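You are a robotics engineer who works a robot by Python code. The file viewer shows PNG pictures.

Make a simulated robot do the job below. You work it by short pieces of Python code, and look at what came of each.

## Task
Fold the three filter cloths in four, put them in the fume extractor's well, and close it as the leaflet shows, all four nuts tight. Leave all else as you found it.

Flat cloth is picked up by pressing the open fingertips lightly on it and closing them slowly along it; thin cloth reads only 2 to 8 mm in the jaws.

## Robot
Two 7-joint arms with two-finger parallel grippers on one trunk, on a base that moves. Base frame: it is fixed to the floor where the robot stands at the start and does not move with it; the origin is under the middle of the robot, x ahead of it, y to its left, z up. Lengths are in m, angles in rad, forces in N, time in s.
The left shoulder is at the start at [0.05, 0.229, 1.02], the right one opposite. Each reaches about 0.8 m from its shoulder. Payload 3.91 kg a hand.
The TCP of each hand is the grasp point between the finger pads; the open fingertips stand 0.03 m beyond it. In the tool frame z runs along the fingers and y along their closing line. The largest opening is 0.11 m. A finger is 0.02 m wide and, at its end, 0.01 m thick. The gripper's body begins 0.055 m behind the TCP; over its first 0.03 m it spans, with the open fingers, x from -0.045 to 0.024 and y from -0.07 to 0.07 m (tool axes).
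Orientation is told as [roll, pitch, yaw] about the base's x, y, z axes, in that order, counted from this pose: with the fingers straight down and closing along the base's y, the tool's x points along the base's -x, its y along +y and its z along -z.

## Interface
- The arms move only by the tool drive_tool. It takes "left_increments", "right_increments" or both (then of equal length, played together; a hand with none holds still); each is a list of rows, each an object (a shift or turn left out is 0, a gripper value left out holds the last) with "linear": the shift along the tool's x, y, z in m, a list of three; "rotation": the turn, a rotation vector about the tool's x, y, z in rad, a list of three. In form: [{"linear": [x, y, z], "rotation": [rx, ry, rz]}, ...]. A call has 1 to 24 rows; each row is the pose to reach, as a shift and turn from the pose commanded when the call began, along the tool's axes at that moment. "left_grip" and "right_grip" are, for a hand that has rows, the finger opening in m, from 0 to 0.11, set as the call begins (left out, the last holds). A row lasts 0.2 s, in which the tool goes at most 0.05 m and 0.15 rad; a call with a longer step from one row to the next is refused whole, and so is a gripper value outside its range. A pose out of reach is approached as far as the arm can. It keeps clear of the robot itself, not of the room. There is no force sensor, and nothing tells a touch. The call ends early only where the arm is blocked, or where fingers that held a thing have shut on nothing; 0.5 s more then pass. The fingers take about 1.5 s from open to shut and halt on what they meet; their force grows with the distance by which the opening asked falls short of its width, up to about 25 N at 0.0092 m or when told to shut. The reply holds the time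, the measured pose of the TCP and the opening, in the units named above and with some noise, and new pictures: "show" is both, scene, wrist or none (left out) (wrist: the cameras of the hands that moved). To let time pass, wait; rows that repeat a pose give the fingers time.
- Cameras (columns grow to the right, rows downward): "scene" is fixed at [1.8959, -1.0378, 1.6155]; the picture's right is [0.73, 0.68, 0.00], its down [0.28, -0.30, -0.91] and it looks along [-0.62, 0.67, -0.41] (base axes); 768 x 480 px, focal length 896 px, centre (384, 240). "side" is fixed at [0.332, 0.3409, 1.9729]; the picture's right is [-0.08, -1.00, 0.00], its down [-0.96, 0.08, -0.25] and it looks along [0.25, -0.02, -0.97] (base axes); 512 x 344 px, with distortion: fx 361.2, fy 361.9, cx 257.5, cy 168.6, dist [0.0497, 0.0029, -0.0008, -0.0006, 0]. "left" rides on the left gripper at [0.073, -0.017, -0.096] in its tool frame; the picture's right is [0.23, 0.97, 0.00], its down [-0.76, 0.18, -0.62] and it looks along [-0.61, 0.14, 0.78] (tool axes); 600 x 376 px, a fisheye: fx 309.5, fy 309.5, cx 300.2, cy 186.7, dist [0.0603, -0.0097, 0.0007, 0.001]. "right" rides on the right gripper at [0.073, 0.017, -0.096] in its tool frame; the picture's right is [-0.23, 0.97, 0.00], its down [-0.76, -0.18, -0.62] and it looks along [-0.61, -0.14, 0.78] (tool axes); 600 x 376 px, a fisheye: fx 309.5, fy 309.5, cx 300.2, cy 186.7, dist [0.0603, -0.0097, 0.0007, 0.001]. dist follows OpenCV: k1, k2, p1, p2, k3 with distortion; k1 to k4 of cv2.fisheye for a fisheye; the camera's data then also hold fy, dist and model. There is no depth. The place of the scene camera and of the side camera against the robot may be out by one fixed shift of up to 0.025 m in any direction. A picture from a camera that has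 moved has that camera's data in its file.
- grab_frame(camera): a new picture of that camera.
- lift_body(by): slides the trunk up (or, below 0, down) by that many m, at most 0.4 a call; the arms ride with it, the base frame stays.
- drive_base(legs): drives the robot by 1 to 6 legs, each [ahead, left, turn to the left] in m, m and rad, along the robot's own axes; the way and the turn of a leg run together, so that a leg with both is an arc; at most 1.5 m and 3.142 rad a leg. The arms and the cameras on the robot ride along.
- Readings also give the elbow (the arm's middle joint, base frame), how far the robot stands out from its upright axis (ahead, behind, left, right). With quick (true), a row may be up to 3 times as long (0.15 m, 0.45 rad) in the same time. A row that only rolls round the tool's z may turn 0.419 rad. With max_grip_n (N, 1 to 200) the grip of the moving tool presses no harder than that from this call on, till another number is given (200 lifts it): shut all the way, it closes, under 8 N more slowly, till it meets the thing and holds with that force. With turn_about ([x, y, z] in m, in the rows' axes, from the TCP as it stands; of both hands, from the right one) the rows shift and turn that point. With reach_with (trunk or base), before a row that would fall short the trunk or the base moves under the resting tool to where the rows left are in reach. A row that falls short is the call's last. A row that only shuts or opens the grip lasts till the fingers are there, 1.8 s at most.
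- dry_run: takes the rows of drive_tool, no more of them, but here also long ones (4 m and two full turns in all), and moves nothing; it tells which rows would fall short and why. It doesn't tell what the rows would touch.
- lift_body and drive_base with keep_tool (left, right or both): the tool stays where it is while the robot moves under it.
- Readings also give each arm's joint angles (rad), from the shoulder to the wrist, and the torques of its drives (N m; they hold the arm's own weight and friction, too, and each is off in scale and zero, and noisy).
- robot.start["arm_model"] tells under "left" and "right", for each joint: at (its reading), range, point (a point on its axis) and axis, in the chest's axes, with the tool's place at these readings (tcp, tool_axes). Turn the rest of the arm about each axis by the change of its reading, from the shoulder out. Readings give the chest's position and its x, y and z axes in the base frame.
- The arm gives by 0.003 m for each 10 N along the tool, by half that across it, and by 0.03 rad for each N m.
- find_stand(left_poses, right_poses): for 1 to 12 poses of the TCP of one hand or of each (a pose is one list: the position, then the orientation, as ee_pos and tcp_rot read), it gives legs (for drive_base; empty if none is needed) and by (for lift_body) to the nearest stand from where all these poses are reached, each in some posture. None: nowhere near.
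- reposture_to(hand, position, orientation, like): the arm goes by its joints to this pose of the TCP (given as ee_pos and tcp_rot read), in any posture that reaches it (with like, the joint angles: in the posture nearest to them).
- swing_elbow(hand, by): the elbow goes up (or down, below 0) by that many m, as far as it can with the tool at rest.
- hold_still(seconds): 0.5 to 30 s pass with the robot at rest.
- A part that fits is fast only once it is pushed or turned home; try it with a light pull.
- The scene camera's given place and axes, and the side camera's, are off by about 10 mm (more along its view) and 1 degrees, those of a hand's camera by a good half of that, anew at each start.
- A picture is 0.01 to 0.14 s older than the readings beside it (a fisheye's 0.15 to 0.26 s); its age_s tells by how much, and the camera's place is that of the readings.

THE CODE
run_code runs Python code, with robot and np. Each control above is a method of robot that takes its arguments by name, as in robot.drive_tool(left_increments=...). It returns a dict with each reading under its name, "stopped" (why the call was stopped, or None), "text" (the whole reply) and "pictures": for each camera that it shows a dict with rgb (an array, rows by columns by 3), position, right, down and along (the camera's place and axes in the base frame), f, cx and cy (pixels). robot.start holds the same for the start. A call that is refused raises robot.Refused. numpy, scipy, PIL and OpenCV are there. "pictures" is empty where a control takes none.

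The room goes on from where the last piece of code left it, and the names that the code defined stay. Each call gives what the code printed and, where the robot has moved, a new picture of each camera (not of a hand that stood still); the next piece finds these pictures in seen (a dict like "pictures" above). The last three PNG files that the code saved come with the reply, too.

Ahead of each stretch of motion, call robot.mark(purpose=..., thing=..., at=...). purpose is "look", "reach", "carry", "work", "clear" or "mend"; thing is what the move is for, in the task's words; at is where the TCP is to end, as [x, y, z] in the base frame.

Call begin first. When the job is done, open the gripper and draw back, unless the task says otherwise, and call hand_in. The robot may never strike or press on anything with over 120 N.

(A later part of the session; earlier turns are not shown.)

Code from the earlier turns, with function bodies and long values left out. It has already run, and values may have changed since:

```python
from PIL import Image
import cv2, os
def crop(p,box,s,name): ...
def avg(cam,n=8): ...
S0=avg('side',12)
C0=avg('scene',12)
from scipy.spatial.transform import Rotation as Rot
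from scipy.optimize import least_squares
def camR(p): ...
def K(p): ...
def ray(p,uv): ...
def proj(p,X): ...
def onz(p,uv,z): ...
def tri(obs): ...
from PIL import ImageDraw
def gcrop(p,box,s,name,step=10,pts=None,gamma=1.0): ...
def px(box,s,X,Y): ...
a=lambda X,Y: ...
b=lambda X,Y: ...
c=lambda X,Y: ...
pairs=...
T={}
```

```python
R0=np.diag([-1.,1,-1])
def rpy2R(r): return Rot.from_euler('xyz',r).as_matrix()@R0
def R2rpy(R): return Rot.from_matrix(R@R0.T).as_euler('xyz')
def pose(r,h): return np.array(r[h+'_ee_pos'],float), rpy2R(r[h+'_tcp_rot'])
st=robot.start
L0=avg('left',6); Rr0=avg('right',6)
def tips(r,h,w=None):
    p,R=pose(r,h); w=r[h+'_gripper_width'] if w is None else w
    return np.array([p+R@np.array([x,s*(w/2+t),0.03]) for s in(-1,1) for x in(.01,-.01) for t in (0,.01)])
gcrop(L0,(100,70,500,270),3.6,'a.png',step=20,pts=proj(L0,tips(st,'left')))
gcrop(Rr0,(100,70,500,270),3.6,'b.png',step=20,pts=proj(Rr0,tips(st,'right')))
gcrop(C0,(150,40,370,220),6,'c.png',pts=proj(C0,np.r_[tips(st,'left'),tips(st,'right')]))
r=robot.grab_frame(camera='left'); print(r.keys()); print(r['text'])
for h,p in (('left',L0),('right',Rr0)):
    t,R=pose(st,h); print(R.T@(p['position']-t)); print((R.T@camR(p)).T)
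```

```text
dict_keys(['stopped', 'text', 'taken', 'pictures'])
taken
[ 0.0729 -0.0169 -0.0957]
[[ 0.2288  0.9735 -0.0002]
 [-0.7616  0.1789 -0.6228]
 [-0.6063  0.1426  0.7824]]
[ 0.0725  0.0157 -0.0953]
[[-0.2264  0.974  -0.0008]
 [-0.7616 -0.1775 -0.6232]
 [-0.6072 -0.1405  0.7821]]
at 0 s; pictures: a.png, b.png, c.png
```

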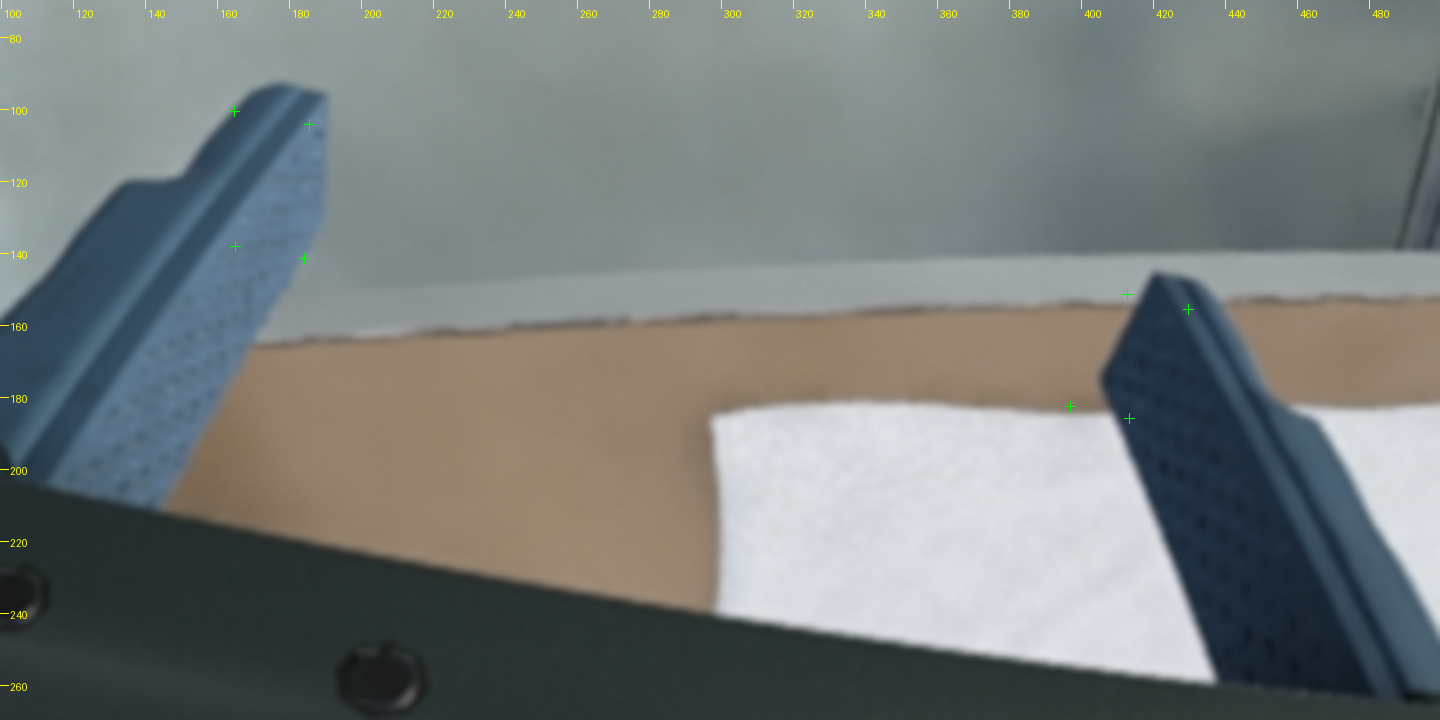

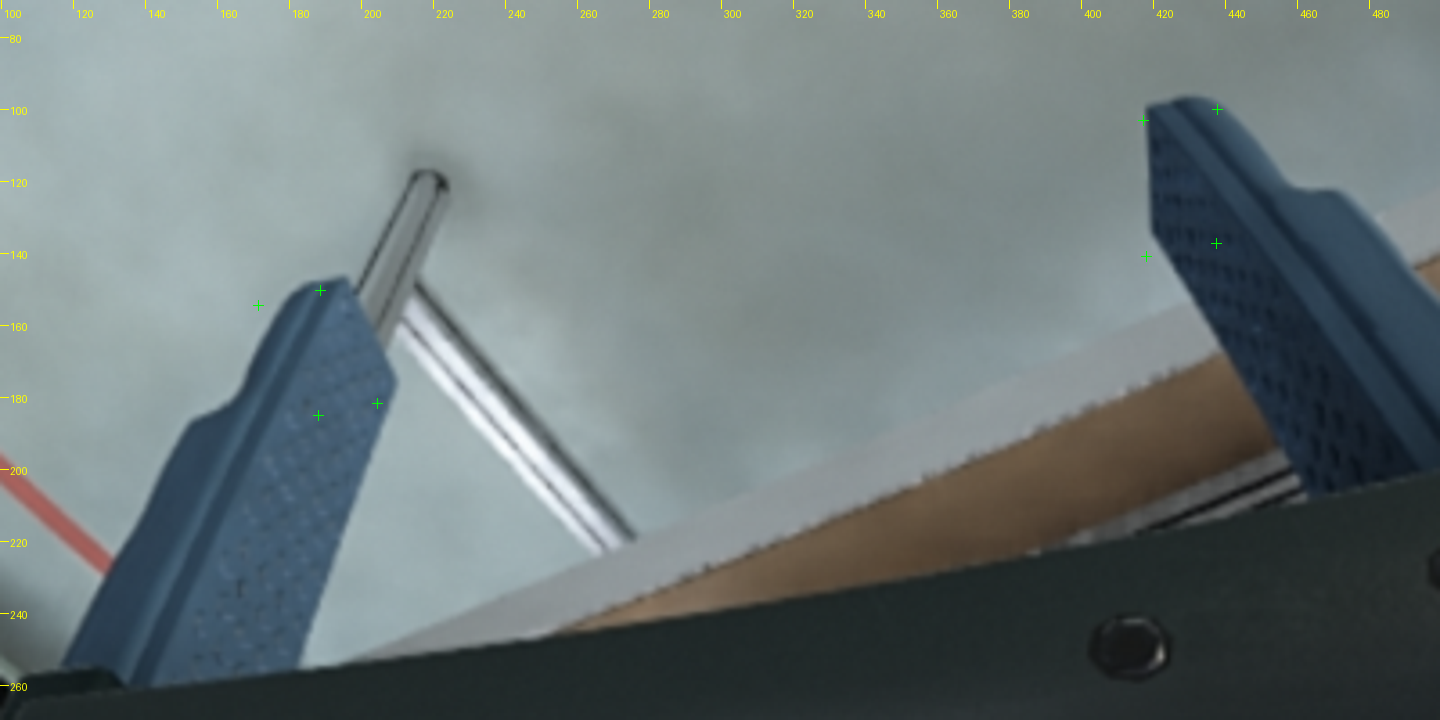

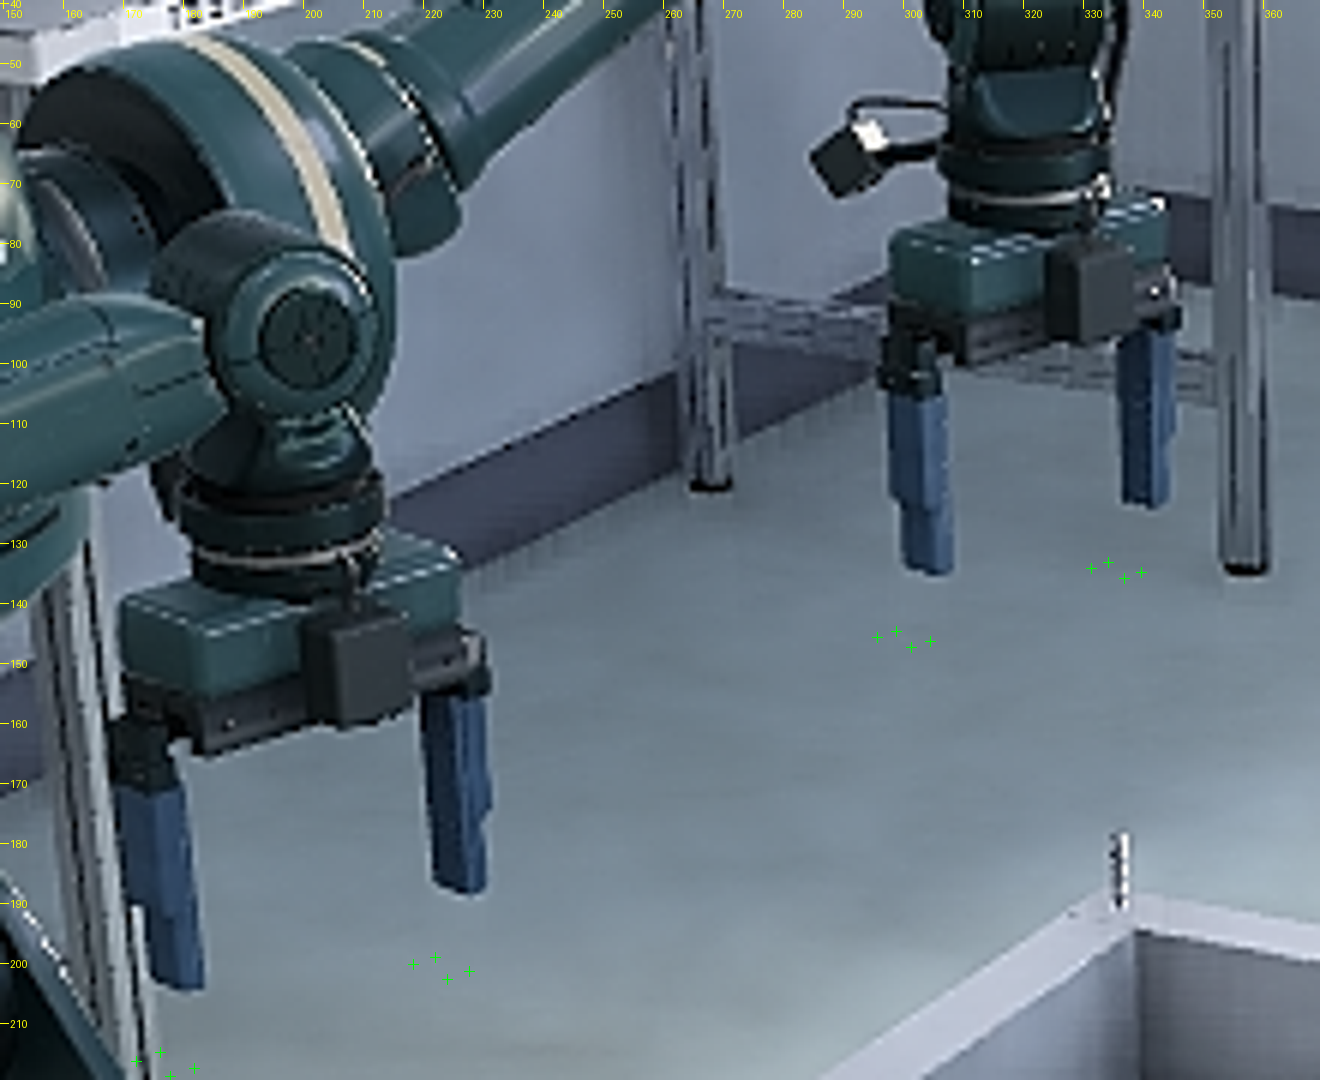

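```python
for i in range(3):
    for h in ('left','right'):
        p=robot.grab_frame(camera=h)['pictures'][h]; print(h,p['position'],p['right'],p['along'],p['age_s'])
print({k:st[k] for k in st if k not in('pictures','arm_model','text')})
def toolpts(r,h,P):
    p,R=pose(r,h); return np.array(P)@R.T+p
gcrop(S0,(190,180,450,344),5.5,'a.png',pts=proj(S0,np.r_[tips(st,'left'),tips(st,'right'),toolpts(st,'left',[[.073,-.017,-.096]]),toolpts(st,'right',[[.073,.017,-.096]])]))
gcrop(C0,(0,180,260,480),3.5,'b.png')
gcrop(C0,(560,130,768,420),4,'c.png')
```

```text
left [0.2725 0.3789 1.0504] [-0.2337  0.9723  0.0039] [ 0.6094  0.1496 -0.7786] 0.216
right [0.343  0.0024 1.0126] [0.2235 0.9748 0.0021] [ 0.6021 -0.1364 -0.7867] 0.222
left [0.2725 0.3789 1.0504] [-0.2337  0.9723  0.0039] [ 0.6094  0.1496 -0.7786] 0.216
right [0.343  0.0024 1.0126] [0.2235 0.9748 0.0021] [ 0.6021 -0.1364 -0.7867] 0.222
left [0.2725 0.3789 1.0504] [-0.2337  0.9723  0.0039] [ 0.6094  0.1496 -0.7786] 0.216
right [0.343  0.0024 1.0126] [0.2235 0.9748 0.0021] [ 0.6021 -0.1364 -0.7867] 0.222
{'stopped': None, 'time': 0.0, 'left_ee_pos': [0.3458, 0.3966, 0.9552], 'left_tcp_rot': [0.005, -0.005, 0.005], 'left_gripper_width': 0.1101, 'left_joint angles': [0.026, 2.007, 0.122, 2.009, 2.021, -1.513, 0.452], 'left_joint torques': [4.16, 10.59, 3.93, -1.59, -0.02, -0.04, -0.06], 'left_elbow': [0.0661, 0.5089, 1.1531], 'right_ee_pos': [0.4149, -0.0128, 0.9167], 'right_tcp_rot': [0.003, 0.007, 0.003], 'right_gripper_width': 0.1101, 'right_joint angles': [1.662, 0.298, -1.403, 1.695, -1.452, 1.751, -1.73], 'right_joint torques': [13.57, 0.32, 6.11, -0.27, 0.04, -0.03, -0.02], 'right_elbow': [0.3499, -0.302, 1.05], 'trunk travel left (down, up)': [-0.24, 0.263], 'robot x, y, heading': [-0.0002, -0.003, -0.001], 'stands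 out': [0.46, 0.3, 0.58, 0.36], 'chest position': [0.0, 0.0001, 1.0194], 'chest axes': [[1.0, 0.0, 0.0], [0.0, 1.0, 0.0], [0.0, 0.0, 1.0]]}
at 0 s; pictures: a.png, b.png, c.png
```

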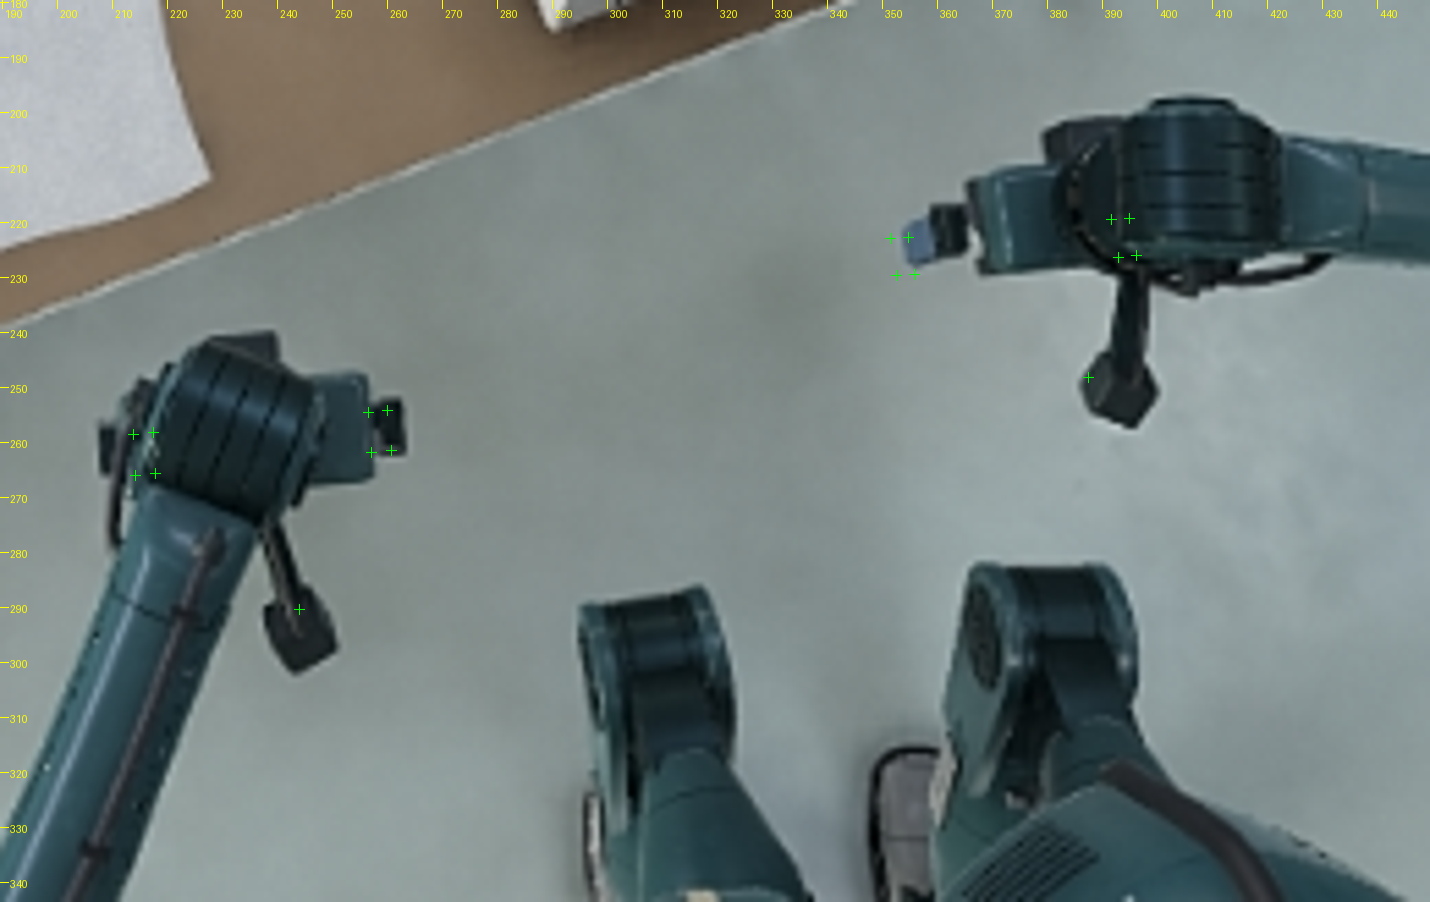

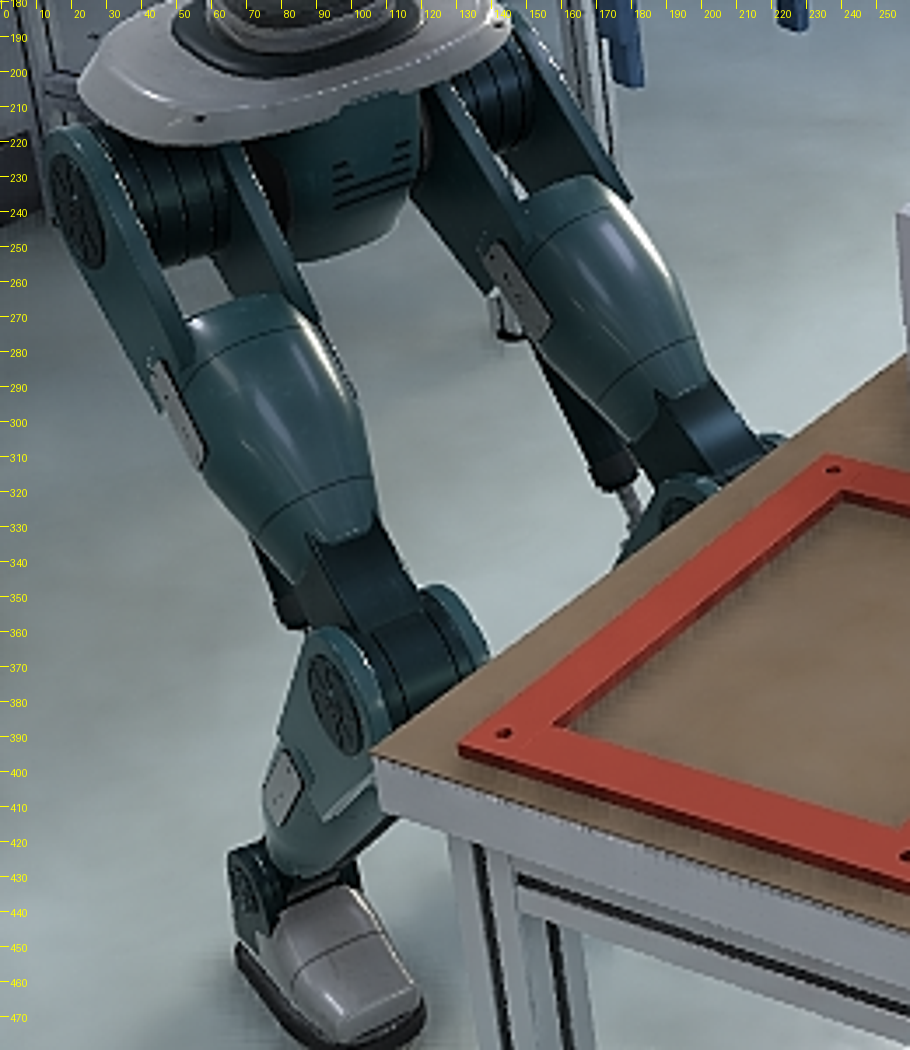

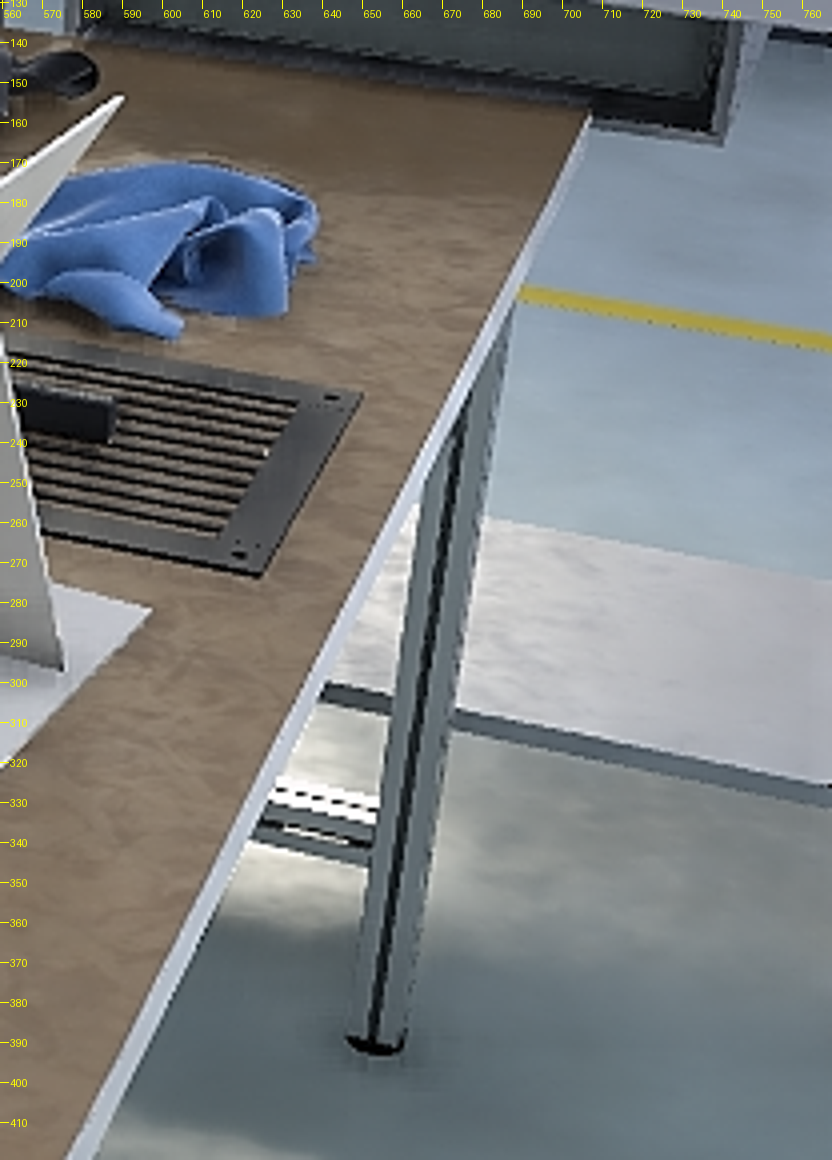

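```python
AM=st['arm_model']
def orth(R):
    U,_,Vt=np.linalg.svd(np.array(R,float)); return U@Vt
HE={}
for h,p in (('left',L0),('right',Rr0)):
    R=orth(np.array(AM[h]['tool_axes']).T); t=np.array(AM[h]['tcp'])+np.array(st['chest position'])
    HE[h]=(R.T@(p['position']-t),R.T@camR(p)); print(HE[h][0]); print(HE[h][1].T)
# symmetrise
Mx=np.diag([1,-1,1.])
tl=(HE['left'][0]+Mx@HE['right'][0])/2
Rl=orth((HE['left'][1]+Mx@HE['right'][1]@np.diag([-1,1,1.]))/2)
HE['left']=(tl,Rl); HE['right']=(Mx@tl,Mx@Rl@np.diag([-1,1,1.]))
print(HE)
def tool_from_cam(p,h):
    R=camR(p)@HE[h][1].T; return p['position']-R@HE[h][0],R
CAL={k:np.zeros(6) for k in('scene','side','left','right')}
def fix(p,name,d=None):
    d=CAL[name] if d is None else d
    R=camR(p); q=dict(p); q['position']=p['position']+R@d[:3]
    R2=R@Rot.from_rotvec(d[3:]).as_matrix(); q['right'],q['down'],q['along']=R2.T
    return q
VIEW={'S0':('side',S0),'C0':('scene',C0),'L0':('left',L0),'R0':('right',Rr0)}
OBS=[]  # (view, landmark, uv, sigma)
for k,(u,v) in pairs.items():
    if v is None: continue
    OBS+= [('S0',k,u,.5),('C0',k,v,.5)]
l=lambda X,Y:px((0,0),2.4,X,Y)
OBS+=[('L0','clothNL',l(1355,419),1.),('L0','clothNR',l(714,445),1.),('S0','clothNR',px((0,30),4.5,1028,821),.5),
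('L0','nut2',l(1390,552),1.5),('L0','nut3',l(1296,608),1.5),
('S0','table_NL',px((0,30),4.5,78,1246),.7),('C0','table_NL',px((430,110),6,236,83),.7),
('S0','legL',px((0,30),4.5,538,1105),1.5),('L0','legL',l(1162,117),1.5),
('S0','legR',a(806,738),1.5),('L0','legR',l(197,186),1.5),('R0','legR',px((100,70),3.6,430,183),1.5)]
# known points: (view, xyz, uv, sigma)
tL,RL=tool_from_cam(L0,'left'); tR,RR=tool_from_cam(Rr0,'right')
cc=lambda X,Y:px((150,40),6,X,Y); ss=lambda X,Y:px((190,180),5.5,X,Y)
KN=[('C0',tL+RL@[0,-.06,.03],cc(927,567),1.5),('C0',tL+RL@[0,.06,.03],cc(1146,500),1.5),
('C0',tR+RR@[0,-.06,.03],cc(179,983),1.5),('C0',tR+RR@[0,.06,.03],cc(459,886),1.5),
('S0',tR+RR@[0,.065,.03],ss(905,243),1.5),('S0',tL+RL@[0,-.066,-.05],ss(392,428),2)]
hh=lambda X,Y:px((100,70),3.6,X,Y)
FT=[('left',[.01,-.055,.03],hh(330,93)),('left',[-.01,-.055,.03],hh(327,223)),('left',[.01,.055,.03],hh(1154,271)),('left',[-.01,.055,.03],hh(1099,378)),
('right',[.01,-.055,.03],hh(347,276)),('right',[-.01,-.055,.03],hh(398,382)),('right',[.01,.055,.03],hh(1146,104)),('right',[-.01,.055,.03],hh(1151,232))]
def toolcam(h,d=None):
    q=dict(L0); q['position']=HE[h][0]; q['right'],q['down'],q['along']=HE[h][1].T
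    return fix(q,h,d)
LEVEL={'table':{'table_NR':0,'table_NL':0,'clothFL':.002,'clothNL':.002,'clothNR':.002,'g_hole_NL':.006,'g_hole_FL':.006,'g_hole_FR':.006,'g_hole_NR':.006,'grilleFR_hole':.003,'grilleFL_hole':.003},
'box':{k:0 for k in pairs if k.startswith('box')},'nut':{f'nut{i}':0 for i in(1,2,3,4)}}
LM={}
def BA(verbose=True):
    names=sorted({o[1] for o in OBS}); views=list(VIEW)
    hv=[v for v in views if VIEW[v][0] in('left','right')]
    for n in names:
        if n not in LM:
            ob=[(fix(VIEW[o[0]][1],VIEW[o[0]][0]),o[2]) for o in OBS if o[1]==n]
            LM[n]=tri(ob)[0] if len(ob)>1 else onz(*ob[0],.77)
    cams=list(CAL); lv=list(LEVEL)
    x0=np.r_[np.concatenate([CAL[c] for c in cams]),np.concatenate([LM[n] for n in names]),[np.mean([LM[n][2]-o for n,o in LEVEL[k].items()]) for k in lv],np.zeros(6*len(hv))]
    def un(x):
        i=24+3*len(names)
        return dict(zip(cams,x[:24].reshape(4,6))),dict(zip(names,x[24:i].reshape(-1,3))),dict(zip(lv,x[i:i+len(lv)])),dict(zip(hv,x[i+len(lv):].reshape(-1,6)))
    def res(x,lab=None):
        C,L,Z,E=un(x); V={v:fix(VIEW[v][1],VIEW[v][0],C[VIEW[v][0]]+E.get(v,0)) for v in views}; r=[]
        for v,n,uv,s in OBS:
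            e=proj(V[v],L[n])-uv; r+=list(e/s)
            if lab is not None and np.abs(e).max()>1.5*s: lab.append((v,n,e.round(1)))
        for v,X,uv,s in KN:
            e=proj(V[v],X)-uv; r+=list(e/s)
            if lab is not None and np.abs(e).max()>s: lab.append((v,'KN',e.round(1)))
        tc={h:toolcam(h,C[h]) for h in('left','right')}
        for h,X,uv in FT:
            e=proj(tc[h],X)-uv; r+=list(e/.7)
            if lab is not None and np.abs(e).max()>1: lab.append((h,'FT',e.round(1)))
        for k in lv:
            for n,o in LEVEL[k].items(): r.append((L[n][2]-o-Z[k])/.001)
        for n in('legL','legR'): r.append((L[n][2]-.005)/.01)
        for c in cams: r+=list(C[c]/([.018]*3+[.015]*3 if c in('scene','side') else [.004]*3+[.008]*3))
        for v in hv: r+=list(E[v]/([.0015]*3+[.004]*3))
        return np.array(r)
    s=least_squares(res,x0,x_scale=.01); C,L,Z,E=un(s.x); CAL.update(C); LM.update(L)
    lab=[]; res(s.x,lab)
    if verbose: print('cost',s.cost,Z); [print(k,v) for k,v in C.items()]; print(lab)
    return Z,E
Z,E=BA()
for k,v in LM.items(): print(k,v)
```

```text
[ 0.0728 -0.0169 -0.0957]
[[ 0.2278  0.9737  0.    ]
 [-0.7615  0.1782 -0.6232]
 [-0.6068  0.1419  0.7821]]
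[ 0.0726  0.0158 -0.0955]
[[-0.227   0.9739  0.0001]
 [-0.7616 -0.1775 -0.6233]
 [-0.607  -0.1415  0.782 ]]
{'left': (array([ 0.0727, -0.0163, -0.0956]), array([[ 0.2274, -0.7616, -0.6069],
       [ 0.9738,  0.1778,  0.1417],
       [-0.    , -0.6232,  0.782 ]])), 'right': (array([ 0.0727,  0.0163, -0.0956]), array([[-0.2274, -0.7616, -0.6069],
       [ 0.9738, -0.1778, -0.1417],
       [ 0.    , -0.6232,  0.782 ]]))}
cost 20.27604904035035 {'table': np.float64(0.7586259883758891), 'box': np.float64(0.8830892851911649), 'nut': np.float64(0.7744545961452679)}
scene [ 0.0025  0.0202  0.0151 -0.0041 -0.0067  0.0023]
side [ 0.0003 -0.0018  0.0049 -0.0051 -0.0026 -0.0054]
left [-0.0025  0.0031  0.0014 -0.0028 -0.0073 -0.004 ]
right [-0.0027  0.0023 -0.0034 -0.0062 -0.      0.0069]
[('S0', 'KN', array([-1.1,  2.1])), ('left', 'FT', array([-0.3,  1.3])), ('left', 'FT', array([ 0.3, -1.1]))]
box_in_FL [0.7959 0.2453 0.883 ]
box_in_NL [0.6133 0.19   0.8832]
box_in_NR [ 0.683  -0.0382  0.8831]
box_top_FL [0.8171 0.2831 0.883 ]
box_top_FR [ 0.9037 -0.0054  0.8833]
box_top_NR [ 0.663  -0.0778  0.8829]
clothFL [0.6814 0.8736 0.7605]
clothNL [0.392  0.7983 0.7603]
clothNR [0.5023 0.4269 0.7607]
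g_hole_FL [ 0.9016 -0.0856  0.7649]
g_hole_FR [ 0.9839 -0.3448  0.7647]
g_hole_NL [ 0.6899 -0.153   0.765 ]
g_hole_NR [ 0.7728 -0.4116  0.7647]
grilleFL_hole [1.0514 0.7179 0.7617]
grilleFR_hole [1.1136 0.5071 0.7615]
legL [0.324  1.0612 0.0053]
legR [ 0.7587 -0.3955  0.0048]
nut1 [0.3666 0.9169 0.7741]
nut2 [0.4727 0.9278 0.7744]
nut3 [0.5404 0.8755 0.7746]
nut4 [0.66   0.8905 0.7748]
table_NL [0.2652 1.0872 0.7589]
table_NR [ 0.7294 -0.4571  0.7579]
at 0 s; pictures: none, as the robot has not moved
```

```python
HE['left']=(np.array([.0727,-.017,-.0956]),HE['left'][1]); HE['right']=(np.array([.0727,.017,-.0956]),HE['right'][1])
Z,E=BA(False); ZT=float(Z['table']); print(ZT)
d=LM['table_NL']-LM['table_NR']; TH=float(np.arctan2(-d[0],d[1])); O=np.r_[LM['table_NR'][:2],0]
RT=Rot.from_euler('z',TH).as_matrix()
def W(p): return np.asarray(p,float)@RT.T+O      # table frame (a,l,z) -> base frame
def Tf(p): return (np.asarray(p,float)-O)@RT
print(TH,O)
for k,v in LM.items(): print(k,Tf(v))
def ortho(p,ar,lr,z,res,name=None,grid=.05,pts=None,gamma=1.0,lines=True):
    A=np.arange(ar[1],ar[0],-res); Lx=np.arange(lr[1],lr[0],-res)
    aa,ll=np.meshgrid(A,Lx,indexing='ij')
    X=W(np.c_[aa.ravel(),ll.ravel(),np.full(aa.size,z)])
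    u=proj(p,X).astype(np.float32)
    u[((X-p['position'])@p['along'])<0]=-10
    im=cv2.remap(p['rgb'],u[:,0].reshape(aa.shape),u[:,1].reshape(aa.shape),cv2.INTER_CUBIC)
    if name is None: return im
    if gamma!=1: im=(255*(im/255.)**gamma).astype(np.uint8)
    I=Image.fromarray(im); d=ImageDraw.Draw(I,'RGBA')
    for v in np.arange(np.ceil(ar[0]/grid)*grid,ar[1],grid):
        Y=(ar[1]-v)/res; d.line([0,Y,I.width if lines else 10,Y],fill=(255,255,0,60 if lines else 255)); d.text((2,Y-11),'%.3f'%v,fill=(255,255,0))
    for v in np.arange(np.ceil(lr[0]/grid)*grid,lr[1],grid):
        X_=(lr[1]-v)/res; d.line([X_,0,X_,I.height if lines else 10],fill=(255,255,0,60 if lines else 255)); d.text((X_+2,2),'%.3f'%v,fill=(255,255,0))
    if pts is not None:
        for q in np.atleast_2d(pts):
            X_=(lr[1]-q[1])/res;Y=(ar[1]-q[0])/res
            d.line([X_-6,Y,X_+6,Y],fill=(0,255,0)); d.line([X_,Y-6,X_,Y+6],fill=(0,255,0))
    I.save(name)
S=fix(S0,'side'); C=fix(C0,'scene')
ortho(S,(-.1,.85),(-.05,1.7),ZT,.00115,'a.png',grid=.1)
ortho(C,(-.1,.85),(-.05,1.7),ZT,.00115,'b.png',grid=.1)
print('robot',Tf([0,0,0]))
for n,uv in dict(w1=b(1161,696),w2=b(1068,798),w3=b(990,873),w4=b(925,920),rk1=b(848,970),rk2=b(944,995),bb1=b(808,935),bb2=b(1193,557)).items(): print(n,Tf(onz(C,uv,ZT+(.005 if n[0]=='w' else 0))))
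```

```text
0.758562594565061
0.2919057597541653 [ 0.7294 -0.4572  0.    ]
box_in_FL [0.2659 0.6539 0.883 ]
box_in_NL [0.0751 0.6534 0.8832]
box_in_NR [0.0762 0.4148 0.8831]
box_top_FL [0.2972 0.6839 0.883 ]
box_top_FR [0.2971 0.3826 0.8833]
box_top_NR [0.0457 0.3825 0.8828]
clothFL [0.3372 1.2887 0.7605]
clothNL [0.0382 1.2999 0.7602]
clothNR [0.0371 0.9125 0.7607]
g_hole_FL [0.272  0.3063 0.7649]
g_hole_FR [0.2763 0.0343 0.7646]
g_hole_NL [0.0498 0.3028 0.765 ]
g_hole_NR [0.0547 0.0311 0.7647]
grilleFL_hole [0.6469 1.033  0.7616]
grilleFR_hole [0.6457 0.8131 0.7614]
legL [0.0488 1.5711 0.0053]
legR [0.0457 0.0504 0.0047]
nut1 [0.0481 1.4209 0.774 ]
nut2 [0.1529 1.4007 0.7744]
nut3 [0.2026 1.3311 0.7745]
nut4 [0.3216 1.311  0.7747]
table_NL [-0.      1.6132  0.7589]
table_NR [0.     0.     0.7579]
robot [-0.567   0.6478  0.    ]
w1 [0.3321 0.5696 0.7636]
w2 [0.3334 0.4923 0.7636]
w3 [0.3316 0.4376 0.7636]
w4 [0.3261 0.4025 0.7636]
rk1 [0.3145 0.373  0.7586]
rk2 [0.347  0.3724 0.7586]
bb1 [0.294  0.3864 0.7586]
bb2 [0.2965 0.6796 0.7586]
at 0 s; pictures: a.png, b.png
```

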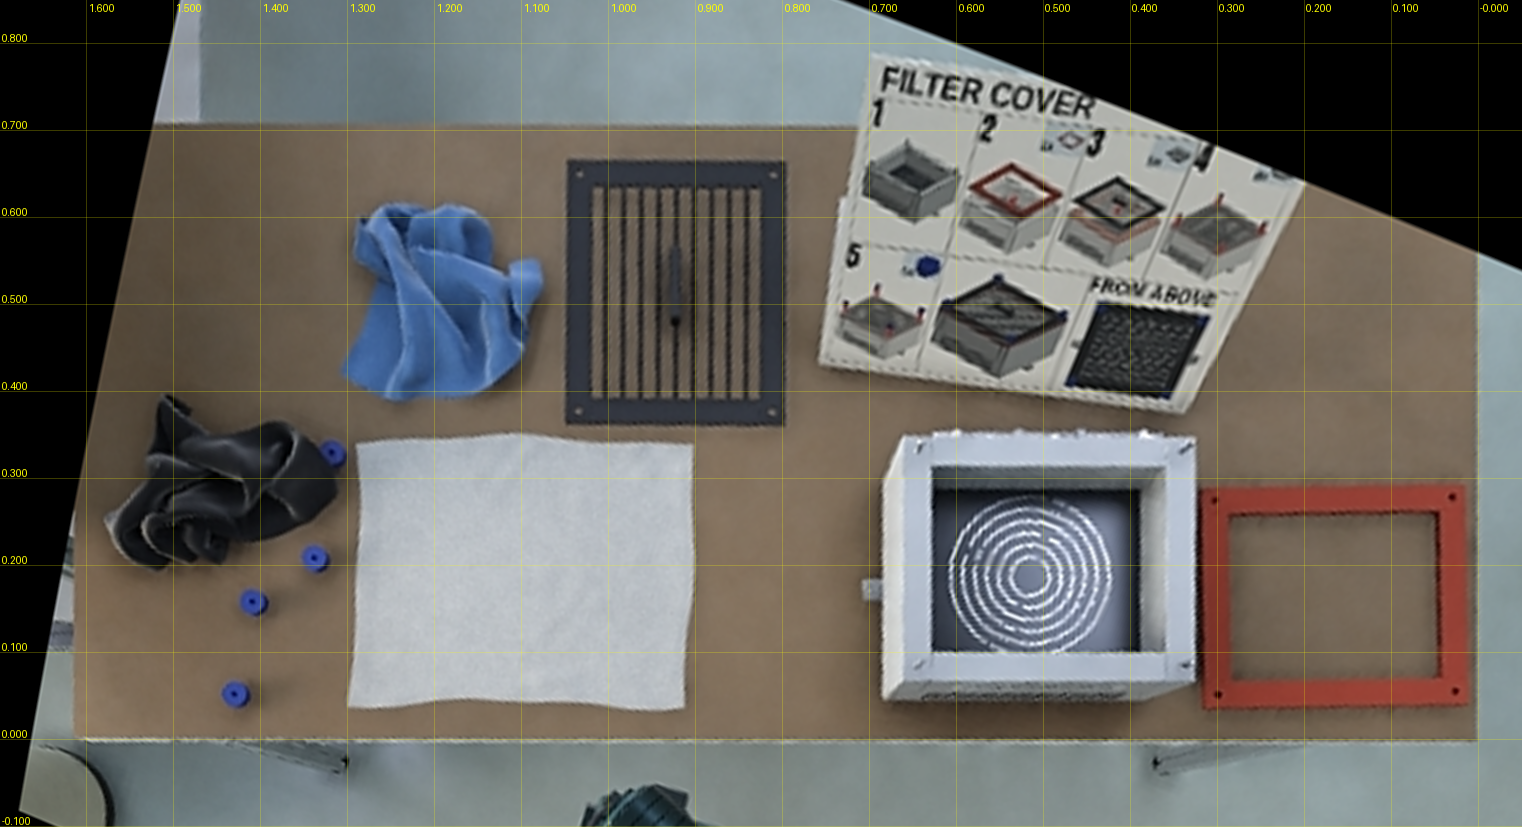

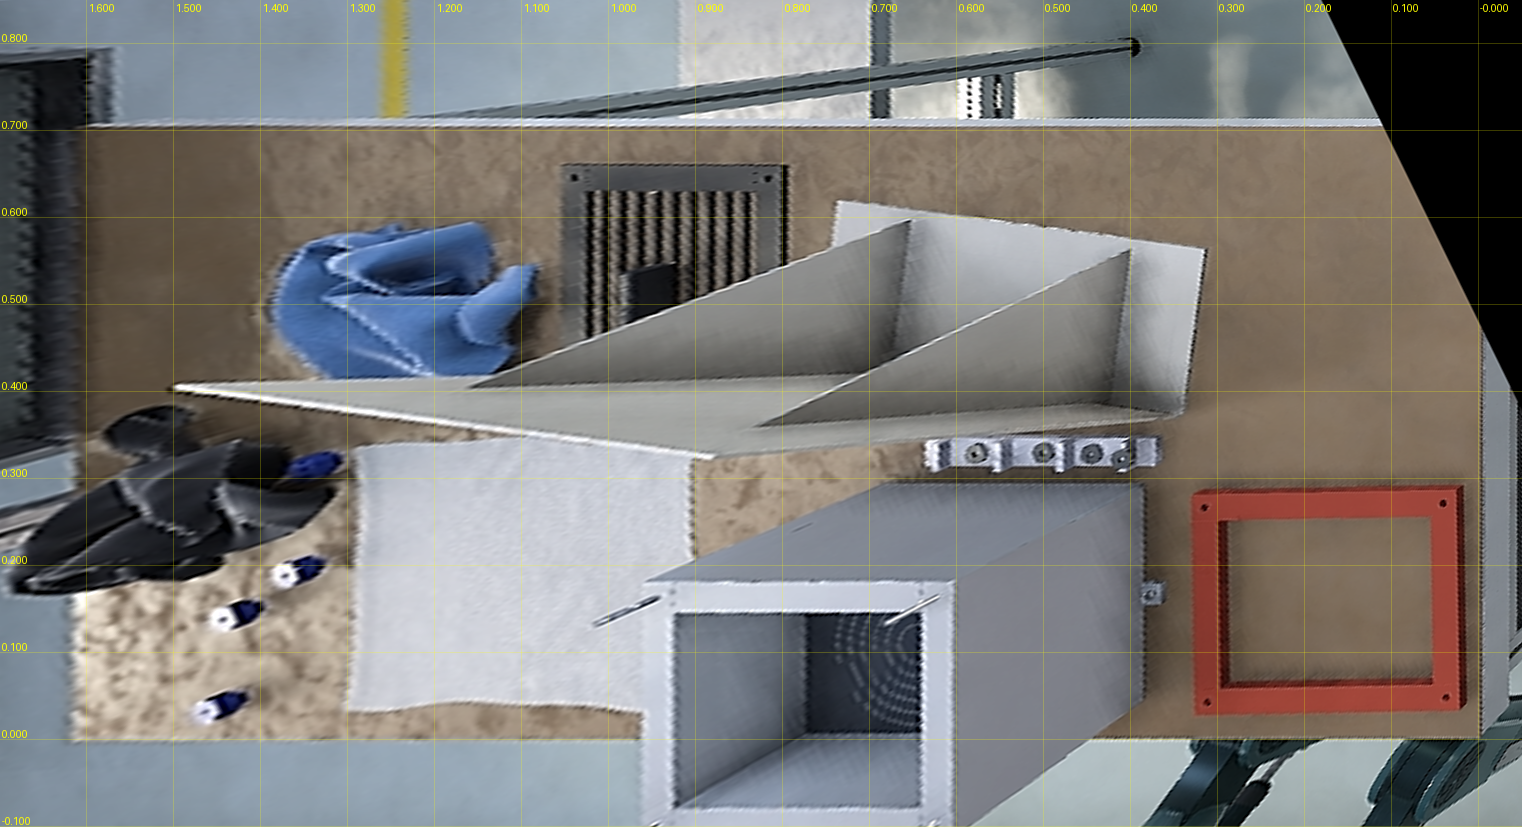

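```python
def fk(h,q,full=False):
    m=AM[h]; R=np.eye(3); t=np.zeros(3); pts=[]; axs=[]
    for i in range(7):
        p=np.array(m['point'][i]); ax=np.array(m['axis'][i]); ax=ax/np.linalg.norm(ax)
        pts.append(R@p+t); axs.append(R@ax)
        th=q[i]-m['at'][i]; Kx=np.array([[0,-ax[2],ax[1]],[ax[2],0,-ax[0]],[-ax[1],ax[0],0]])
        Ri=np.eye(3)+np.sin(th)*Kx+(1-np.cos(th))*Kx@Kx
        t=R@(p-Ri@p)+t; R=R@Ri
    P=R@np.array(m['tcp'])+t; Rt=R@TA[h]
    return (P,Rt,np.array(pts),np.array(axs)) if full else (P,Rt)
TA={h:orth(np.array(AM[h]['tool_axes']).T) for h in AM}
def jac(h,q):
    P,Rt,pts,axs=fk(h,q,True); return np.r_[np.cross(axs,P-pts).T,axs.T]
def ik(h,P,R,q0,it=60,k0=.05):
    q=np.array(q0,float); rg=np.array(AM[h]['range']); mid=rg.mean(1); hw=(rg[:,1]-rg[:,0])/2
    for i in range(it):
        p,Rt,pts,axs=fk(h,q,True); J=np.r_[np.cross(axs,p-pts).T,.3*axs.T]
        e=np.r_[P-p,.3*Rot.from_matrix(R@Rt.T).as_rotvec()]
        Ji=J.T@np.linalg.inv(J@J.T+1e-4*np.eye(6)); dq=Ji@e
        if i<it-10: dq+=(np.eye(7)-Ji@J)@(-k0*((q-mid)/hw)**5*3)
        q=np.clip(q+dq*min(1,.3/(np.abs(dq).max()+1e-9)),rg[:,0]+.03,rg[:,1]-.03)
    return q,np.linalg.norm(e)
def Rax(v,deg): return Rot.from_rotvec(np.array(v,float)/np.linalg.norm(v)*np.radians(deg)).as_matrix()
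def ori(yaw=0,fwd=0,lft=0):
    """table-frame tool orientation: yaw about the vertical (deg), then fingers tipped away (+a) by fwd and to the left (+l) by lft"""
    return Rax([1,0,0],lft)@Rax([0,1,0],-fwd)@Rax([0,0,1],yaw)@R0
def test(h,stand,poses,q0=None,show=True):
    q=np.array(AM[h]['at']) if q0 is None else q0
    for tip,R in poses:
        P=np.array(tip)-R[:,2]*.03-np.array(stand)
        q,e=ik(h,P,R,q)
        if show: print(h,np.round(tip,3),'err %.4f'%e,q.round(2),'elbow',(fk(h,q,True)[2][3]+stand).round(2))
    return q
for stand in ([-.27,1.08,1.14],):
  for sg in (1,-1):
    print('yaw sign',sg)
    for h,lv,y in (('left',1.275,-90*sg),('right',.92,90*sg)):
        test(h,stand,[([.33,lv,.85],ori(y/2)),([.33,lv,.76],ori(y)),([.2,lv,.89],ori(y,20)),([.05,lv,.77],ori(y,40))])
```

```text
yaw sign 1
left [0.33  1.275 0.85 ] err 0.1782 [-1.12  2.54  0.79  1.15  2.14 -1.07 -0.25] elbow [0.02 1.47 1.24]
left [0.33  1.275 0.76 ] err 0.2508 [-1.12  2.54  0.67  1.16  2.2  -0.86 -1.05] elbow [0.02 1.48 1.24]
left [0.2   1.275 0.89 ] err 0.0000 [-0.99  2.48  0.7   2.06  1.37 -0.85 -0.19] elbow [-0.    1.49  1.26]
left [0.05  1.275 0.77 ] err 0.2161 [-1.12  2.54  0.32  2.48  0.02 -1.51  1.03] elbow [0.02 1.48 1.24]
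right [0.33 0.92 0.85] err 0.0999 [ 1.49  0.35 -1.66  0.97 -1.57  1.43 -2.97] elbow [0.08 0.76 1.11]
right [0.33 0.92 0.76] err 0.3550 [ 1.35  0.28 -1.73  0.81 -1.58  1.27 -2.97] elbow [0.08 0.79 1.07]
right [0.2  0.92 0.89] err 0.0721 [ 2.22  0.46 -2.53  2.04 -1.7   0.72 -2.97] elbow [0.02 0.72 1.3 ]
right [0.05 0.92 0.77] err 0.0352 [ 1.54  0.42 -2.54  2.44 -2.83  1.53 -2.23] elbow [0.07 0.74 1.12]
yaw sign -1
left [0.33  1.275 0.85 ] err 0.1782 [-1.12  2.54  0.79  1.15  2.14 -1.07  1.32] elbow [0.02 1.47 1.24]
left [0.33  1.275 0.76 ] err 0.2507 [-1.12  2.54  0.66  1.16  2.2  -0.86  2.09] elbow [0.02 1.48 1.24]
left [0.2   1.275 0.89 ] err 0.0000 [-1.04  2.43  0.77  2.06  1.35 -0.91  2.94] elbow [-0.    1.5   1.25]
left [0.05  1.275 0.77 ] err 0.3888 [-1.12  2.31  1.    2.48  0.49 -1.89  2.97] elbow [-0.02  1.53  1.23]
right [0.33 0.92 0.85] err 0.0000 [ 1.48  0.35 -1.66  0.97 -1.57  1.43 -1.74] elbow [0.08 0.76 1.11]
right [0.33 0.92 0.76] err 0.0000 [ 1.31  0.27 -1.64  0.8  -1.66  1.3  -1.02] elbow [0.07 0.79 1.06]
right [0.2  0.92 0.89] err 0.0000 [ 1.55  0.79 -1.69  2.04 -1.98  1.35 -0.27] elbow [0.01 0.64 1.13]
right [0.05 0.92 0.77] err 0.0371 [ 1.54  0.42 -2.54  2.44 -2.83  1.53  0.9 ] elbow [0.07 0.73 1.11]
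at 0 s; pictures: none, as the robot has not moved
```

```python
for n,uv in dict(m1=(739,165),m2=(580,138),post=(357,134),post2=(268,120)).items(): print(n,Tf(onz(C,uv,0)))
Lf=fix(L0,'left')
print('stool',[Tf(onz(S,(38,330),z)).round(2) for z in(0,.3,.5)],[Tf(onz(Lf,(575,35),z)).round(2) for z in(0,.3,.5)])
QN={'right':np.array([1.4,.4,-1.5,1.4,-1.6,1.5,-1.0]),'left':np.array([1.4,.4,1.5,1.4,1.6,-1.5,1.0])}
for h in QN: print(h,fk(h,QN[h]))
for stand in ([-.28,1.08,1.14],[-.28,1.08,1.2]):
  for sg in (1,-1):
    print('yaw sign',sg,stand)
    for h,lv,y in (('left',1.275,-90*sg),('right',.92,90*sg)):
        q0=QN[h].copy(); q0[6]*=-sg*(1 if sg<0 else 2)
        test(h,stand,[([.33,lv,.76],ori(y)),([.2,lv,.89],ori(y,20)),([.1,lv,.84],ori(y,30)),([.05,lv,.77],ori(y,35))],q0)
```

```text
m1 [0.6467 3.8279 0.    ]
m2 [-0.2084  3.9091  0.    ]
post [-1.3736  3.4327  0.    ]
post2 [-1.9821  3.4411  0.    ]
stool [array([-0.05,  2.  ,  0.  ]), array([-0.07,  1.83,  0.3 ]), array([-0.08,  1.72,  0.5 ])] [array([-0.06,  2.01,  0.  ]), array([-0.1,  1.7,  0.3]), array([-0.12,  1.5 ,  0.5 ])]
right (array([ 0.5038, -0.0698, -0.2467]), array([[-0.402 ,  0.9122, -0.0794],
       [ 0.9062,  0.4087,  0.1086],
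       [ 0.1315, -0.0283, -0.9909]]))
left (array([0.3089, 0.6636, 0.1706]), array([[-0.6898,  0.7076,  0.1533],
       [-0.7163, -0.6978, -0.0029],
       [ 0.1049, -0.1118,  0.9882]]))
yaw sign 1 [-0.28, 1.08, 1.14]
left [0.33  1.275 0.76 ] err 0.0000 [ 0.93 -0.   -0.16  0.74  0.12 -1.67 -1.46] elbow [0.03 1.3  0.97]
left [0.2   1.275 0.89 ] err 0.0000 [ 0.94  0.78 -0.95  2.02  0.92 -1.69 -0.59] elbow [-0.04  1.51  1.01]
left [0.1   1.275 0.84 ] err 0.0000 [ 0.82  1.02 -1.26  2.44  0.56 -1.51 -0.23] elbow [-0.1   1.56  1.02]
left [0.05  1.275 0.77 ] err 0.0000 [ 0.44  1.03 -1.31  2.44  0.05 -1.41 -0.14] elbow [-0.15  1.56  0.98]
right [0.33 0.92 0.76] err 0.0000 [ 1.3   0.23 -1.6   0.7  -1.68  1.31  2.06] elbow [0.07 0.8  1.06]
right [0.2  0.92 0.89] err 0.0000 [ 1.28  0.77 -1.37  2.   -2.08  1.52  2.76] elbow [-0.    0.65  1.08]
right [0.1  0.92 0.84] err 0.0000 [ 0.54  0.78 -0.98  2.41 -2.71  1.72  2.76] elbow [-0.1   0.65  0.95]
right [0.05 0.92 0.77] err 0.0946 [ 0.53  0.9  -1.41  2.44 -2.83  1.53  2.97] elbow [-0.12  0.62  0.96]
yaw sign -1 [-0.28, 1.08, 1.14]
left [0.33  1.275 0.76 ] err 0.0000 [ 0.93 -0.06 -0.01  0.74 -0.03 -1.67  1.62] elbow [0.03 1.29 0.97]
left [0.2   1.275 0.89 ] err 0.0061 [ 0.6   0.45 -0.46  2.02  0.57 -1.98  2.22] elbow [-0.05  1.44  0.92]
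left [0.1   1.275 0.84 ] err 0.0000 [ 0.05  0.45 -0.37  2.44  0.2  -1.82  2.16] elbow [-0.2   1.44  0.86]
left [0.05  1.275 0.77 ] err 0.0000 [-0.45  0.24 -0.25  2.44 -0.11 -1.37  1.92] elbow [-0.34  1.38  0.86]
right [0.33 0.92 0.76] err 0.0000 [ 1.31  0.23 -1.61  0.7  -1.67  1.31 -1.08] elbow [0.07 0.8  1.06]
right [0.2  0.92 0.89] err 0.0000 [ 1.55  0.78 -1.69  2.   -1.98  1.35 -0.29] elbow [0.   0.65 1.13]
right [0.1  0.92 0.84] err 0.0000 [ 1.31  0.88 -1.78  2.41 -2.52  1.45  0.08] elbow [-0.03  0.62  1.08]
right [0.05 0.92 0.77] err 0.0416 [ 1.31  0.74 -2.23  2.42 -2.83  1.46  0.46] elbow [-0.    0.65  1.07]
yaw sign 1 [-0.28, 1.08, 1.2]
left [0.33  1.275 0.76 ] err 0.0000 [ 0.97 -0.07  0.04  0.47 -0.07 -1.44 -1.53] elbow [0.04 1.29 1.04]
left [0.2   1.275 0.89 ] err 0.0000 [ 0.42  0.34 -0.38  1.97  0.36 -1.88 -1.08] elbow [-0.09  1.41  0.94]
left [0.1   1.275 0.84 ] err 0.0000 [ 0.03  0.65 -0.55  2.32  0.2  -1.55 -0.77] elbow [-0.21  1.49  0.95]
left [0.05  1.275 0.77 ] err 0.0000 [-0.21  0.74 -0.7   2.26 -0.12 -1.23 -0.56] elbow [-0.26  1.51  0.97]
right [0.33 0.92 0.76] err 0.0000 [ 1.2   0.08 -1.57  0.4  -1.7   1.22  1.91] elbow [0.06 0.84 1.09]
right [0.2  0.92 0.89] err 0.0000 [ 1.05  0.74 -1.28  1.95 -2.27  1.49  2.71] elbow [-0.02  0.66  1.08]
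right [0.1  0.92 0.84] err 0.0117 [ 0.43  0.79 -1.05  2.3  -2.83  1.55  2.76] elbow [-0.12  0.64  0.99]
right [0.05 0.92 0.77] err 0.1348 [ 0.41  0.87 -1.41  2.29 -2.83  1.39  2.97] elbow [-0.14  0.63  1.  ]
yaw sign -1 [-0.28, 1.08, 1.2]
left [0.33  1.275 0.76 ] err 0.0000 [ 0.97 -0.1   0.17  0.47 -0.2  -1.43  1.58] elbow [0.04 1.28 1.04]
left [0.2   1.275 0.89 ] err 0.0000 [ 0.34  0.09 -0.17  1.97  0.09 -1.94  1.78] elbow [-0.11  1.33  0.92]
left [0.1   1.275 0.84 ] err 0.0000 [-0.18  0.17 -0.22  2.32 -0.02 -1.6   1.85] elbow [-0.27  1.36  0.9 ]
left [0.05  1.275 0.77 ] err 0.0000 [-0.51  0.18 -0.23  2.26 -0.14 -1.14  1.89] elbow [-0.36  1.36  0.92]
right [0.33 0.92 0.76] err 0.0000 [ 1.2   0.08 -1.57  0.4  -1.69  1.22 -1.23] elbow [0.06 0.84 1.09]
right [0.2  0.92 0.89] err 0.0000 [ 1.39  0.76 -1.69  1.95 -2.13  1.28 -0.28] elbow [0.   0.65 1.15]
right [0.1  0.92 0.84] err 0.0000 [ 1.11  0.86 -1.79  2.3  -2.71  1.38  0.07] elbow [-0.04  0.63  1.1 ]
right [0.05 0.92 0.77] err 0.0657 [ 1.37  0.53 -2.5   2.25 -2.83  1.37  0.74] elbow [0.04 0.71 1.13]
at 0 s; pictures: none, as the robot has not moved
```

```python
import pickle,time
LAST={'r':st}; CMD={}; LOG=[]
def note(r,reset=()):
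    LAST['r']=r; LOG.append({k:v for k,v in r.items() if k not in('pictures','text','arm_model')})
    for h in reset: CMD[h]=pose(r,h)
    if r.get('stopped'): print('STOPPED',r['stopped'])
    return r
def base():
    x,y,t=LAST['r']['robot x, y, heading']; c=LAST['r']['chest position']; ax=np.array(LAST['r']['chest axes'])
    return np.array([c[0],c[1]]),float(np.arctan2(ax[0][1],ax[0][0]))
def goto(a_,l_,turn=0,**kw):
    p,t=base(); d=W([a_,l_,0])[:2]-p; th=TH+turn-t
    d=np.array([[np.cos(t),np.sin(t)],[-np.sin(t),np.cos(t)]])@d
    if abs(th)>1e-4:
        V=np.array([[np.sin(th),-(1-np.cos(th))],[1-np.cos(th),np.sin(th)]])/th; d=np.linalg.solve(V,d)
    r=note(robot.drive_base(legs=[[float(d[0]),float(d[1]),float(th)]],**kw),('left','right'))
    p,t=base(); print('base',Tf([*p,r['chest position'][2]]),'head',round(t-TH,4)); return r
def lift(by,**kw): return note(robot.lift_body(by=float(by),**kw),('left','right'))
def mark(purpose,thing,tip=None):
    robot.mark(purpose=purpose,thing=thing,at=[float(v) for v in W(np.array(tip)+[0,0,.03])])
def tipT(h,r=None):
    p,R=pose(LAST['r'] if r is None else r,h); return Tf(p+R[:,2]*.03),RT.T@R
def cmdT(h):
    p,R=CMD[h]; return Tf(p+R[:,2]*.03),RT.T@R
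def state():
    r=LAST['r']; print('t',r['time'],'chest',Tf(r['chest position']))
    for h in('left','right'):
        p,R=tipT(h); print(h,'tip',p,'cmd',cmdT(h)[0] if h in CMD else None,'z',R[:,2].round(3),'x',R[:,0].round(3),'w',r[h+'_gripper_width'],'q',r[h+'_joint angles'],'tau',r[h+'_joint torques'])
mark('reach','white filter cloth',[.30,1.275,.86])
lift(.13)
r=goto(-.27,1.08); print(r['text']); state()
```

```text
base [-0.2717  1.0822  1.149 ] head 0.0023
time: 7.2
left_ee_pos: [0.3734, 0.9806, 1.0854]
left_tcp_rot: [0.005, -0.005, 0.3]
left_gripper_width: 0.1101
left_joint angles: [0.026, 2.007, 0.124, 2.009, 2.021, -1.515, 0.452]
left_joint torques: [4.24, 10.21, 3.68, -1.93, -0.01, -0.04, -0.07]
left_elbow: [0.074, 1.007, 1.2829]
right_ee_pos: [0.5585, 0.6089, 1.0467]
right_tcp_rot: [0.004, 0.008, 0.298]
right_gripper_width: 0.1101
right_joint angles: [1.665, 0.298, -1.405, 1.695, -1.449, 1.749, -1.731]
right_joint torques: [13.53, 0.78, 6.1, -0.29, 0.04, -0.01, -0.02]
right_elbow: [0.581, 0.3139, 1.1809]
trunk travel left (down, up): [-0.369, 0.134]
robot x, y, heading: [0.1613, 0.5021, 0.297]
stands out: [0.46, 0.3, 0.58, 0.36]
chest position: [0.1578, 0.501, 1.149]
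chest axes: [[0.957, 0.29, -0.0001], [-0.29, 0.957, -0.0001], [0.0, 0.0001, 1.0]]
t 7.2 chest [-0.2717  1.0822  1.149 ]
left tip [0.073  1.4796 1.0554] cmd [0.073  1.4796 1.0554] z [ 0.005  0.005 -1.   ] x [-1.    -0.008 -0.005] w 0.1101 q [0.026, 2.007, 0.124, 2.009, 2.021, -1.515, 0.452] tau [4.24, 10.21, 3.68, -1.93, -0.01, -0.04, -0.07]
right tip [0.1429 1.0703 1.0167] cmd [0.1429 1.0703 1.0167] z [-0.008  0.004 -1.   ] x [-1.    -0.006  0.008] w 0.1101 q [1.665, 0.298, -1.405, 1.695, -1.449, 1.749, -1.731] tau [13.53, 0.78, 6.1, -0.29, 0.04, -0.01, -0.02]
at 7 s; pictures: scene, right, left, side
```

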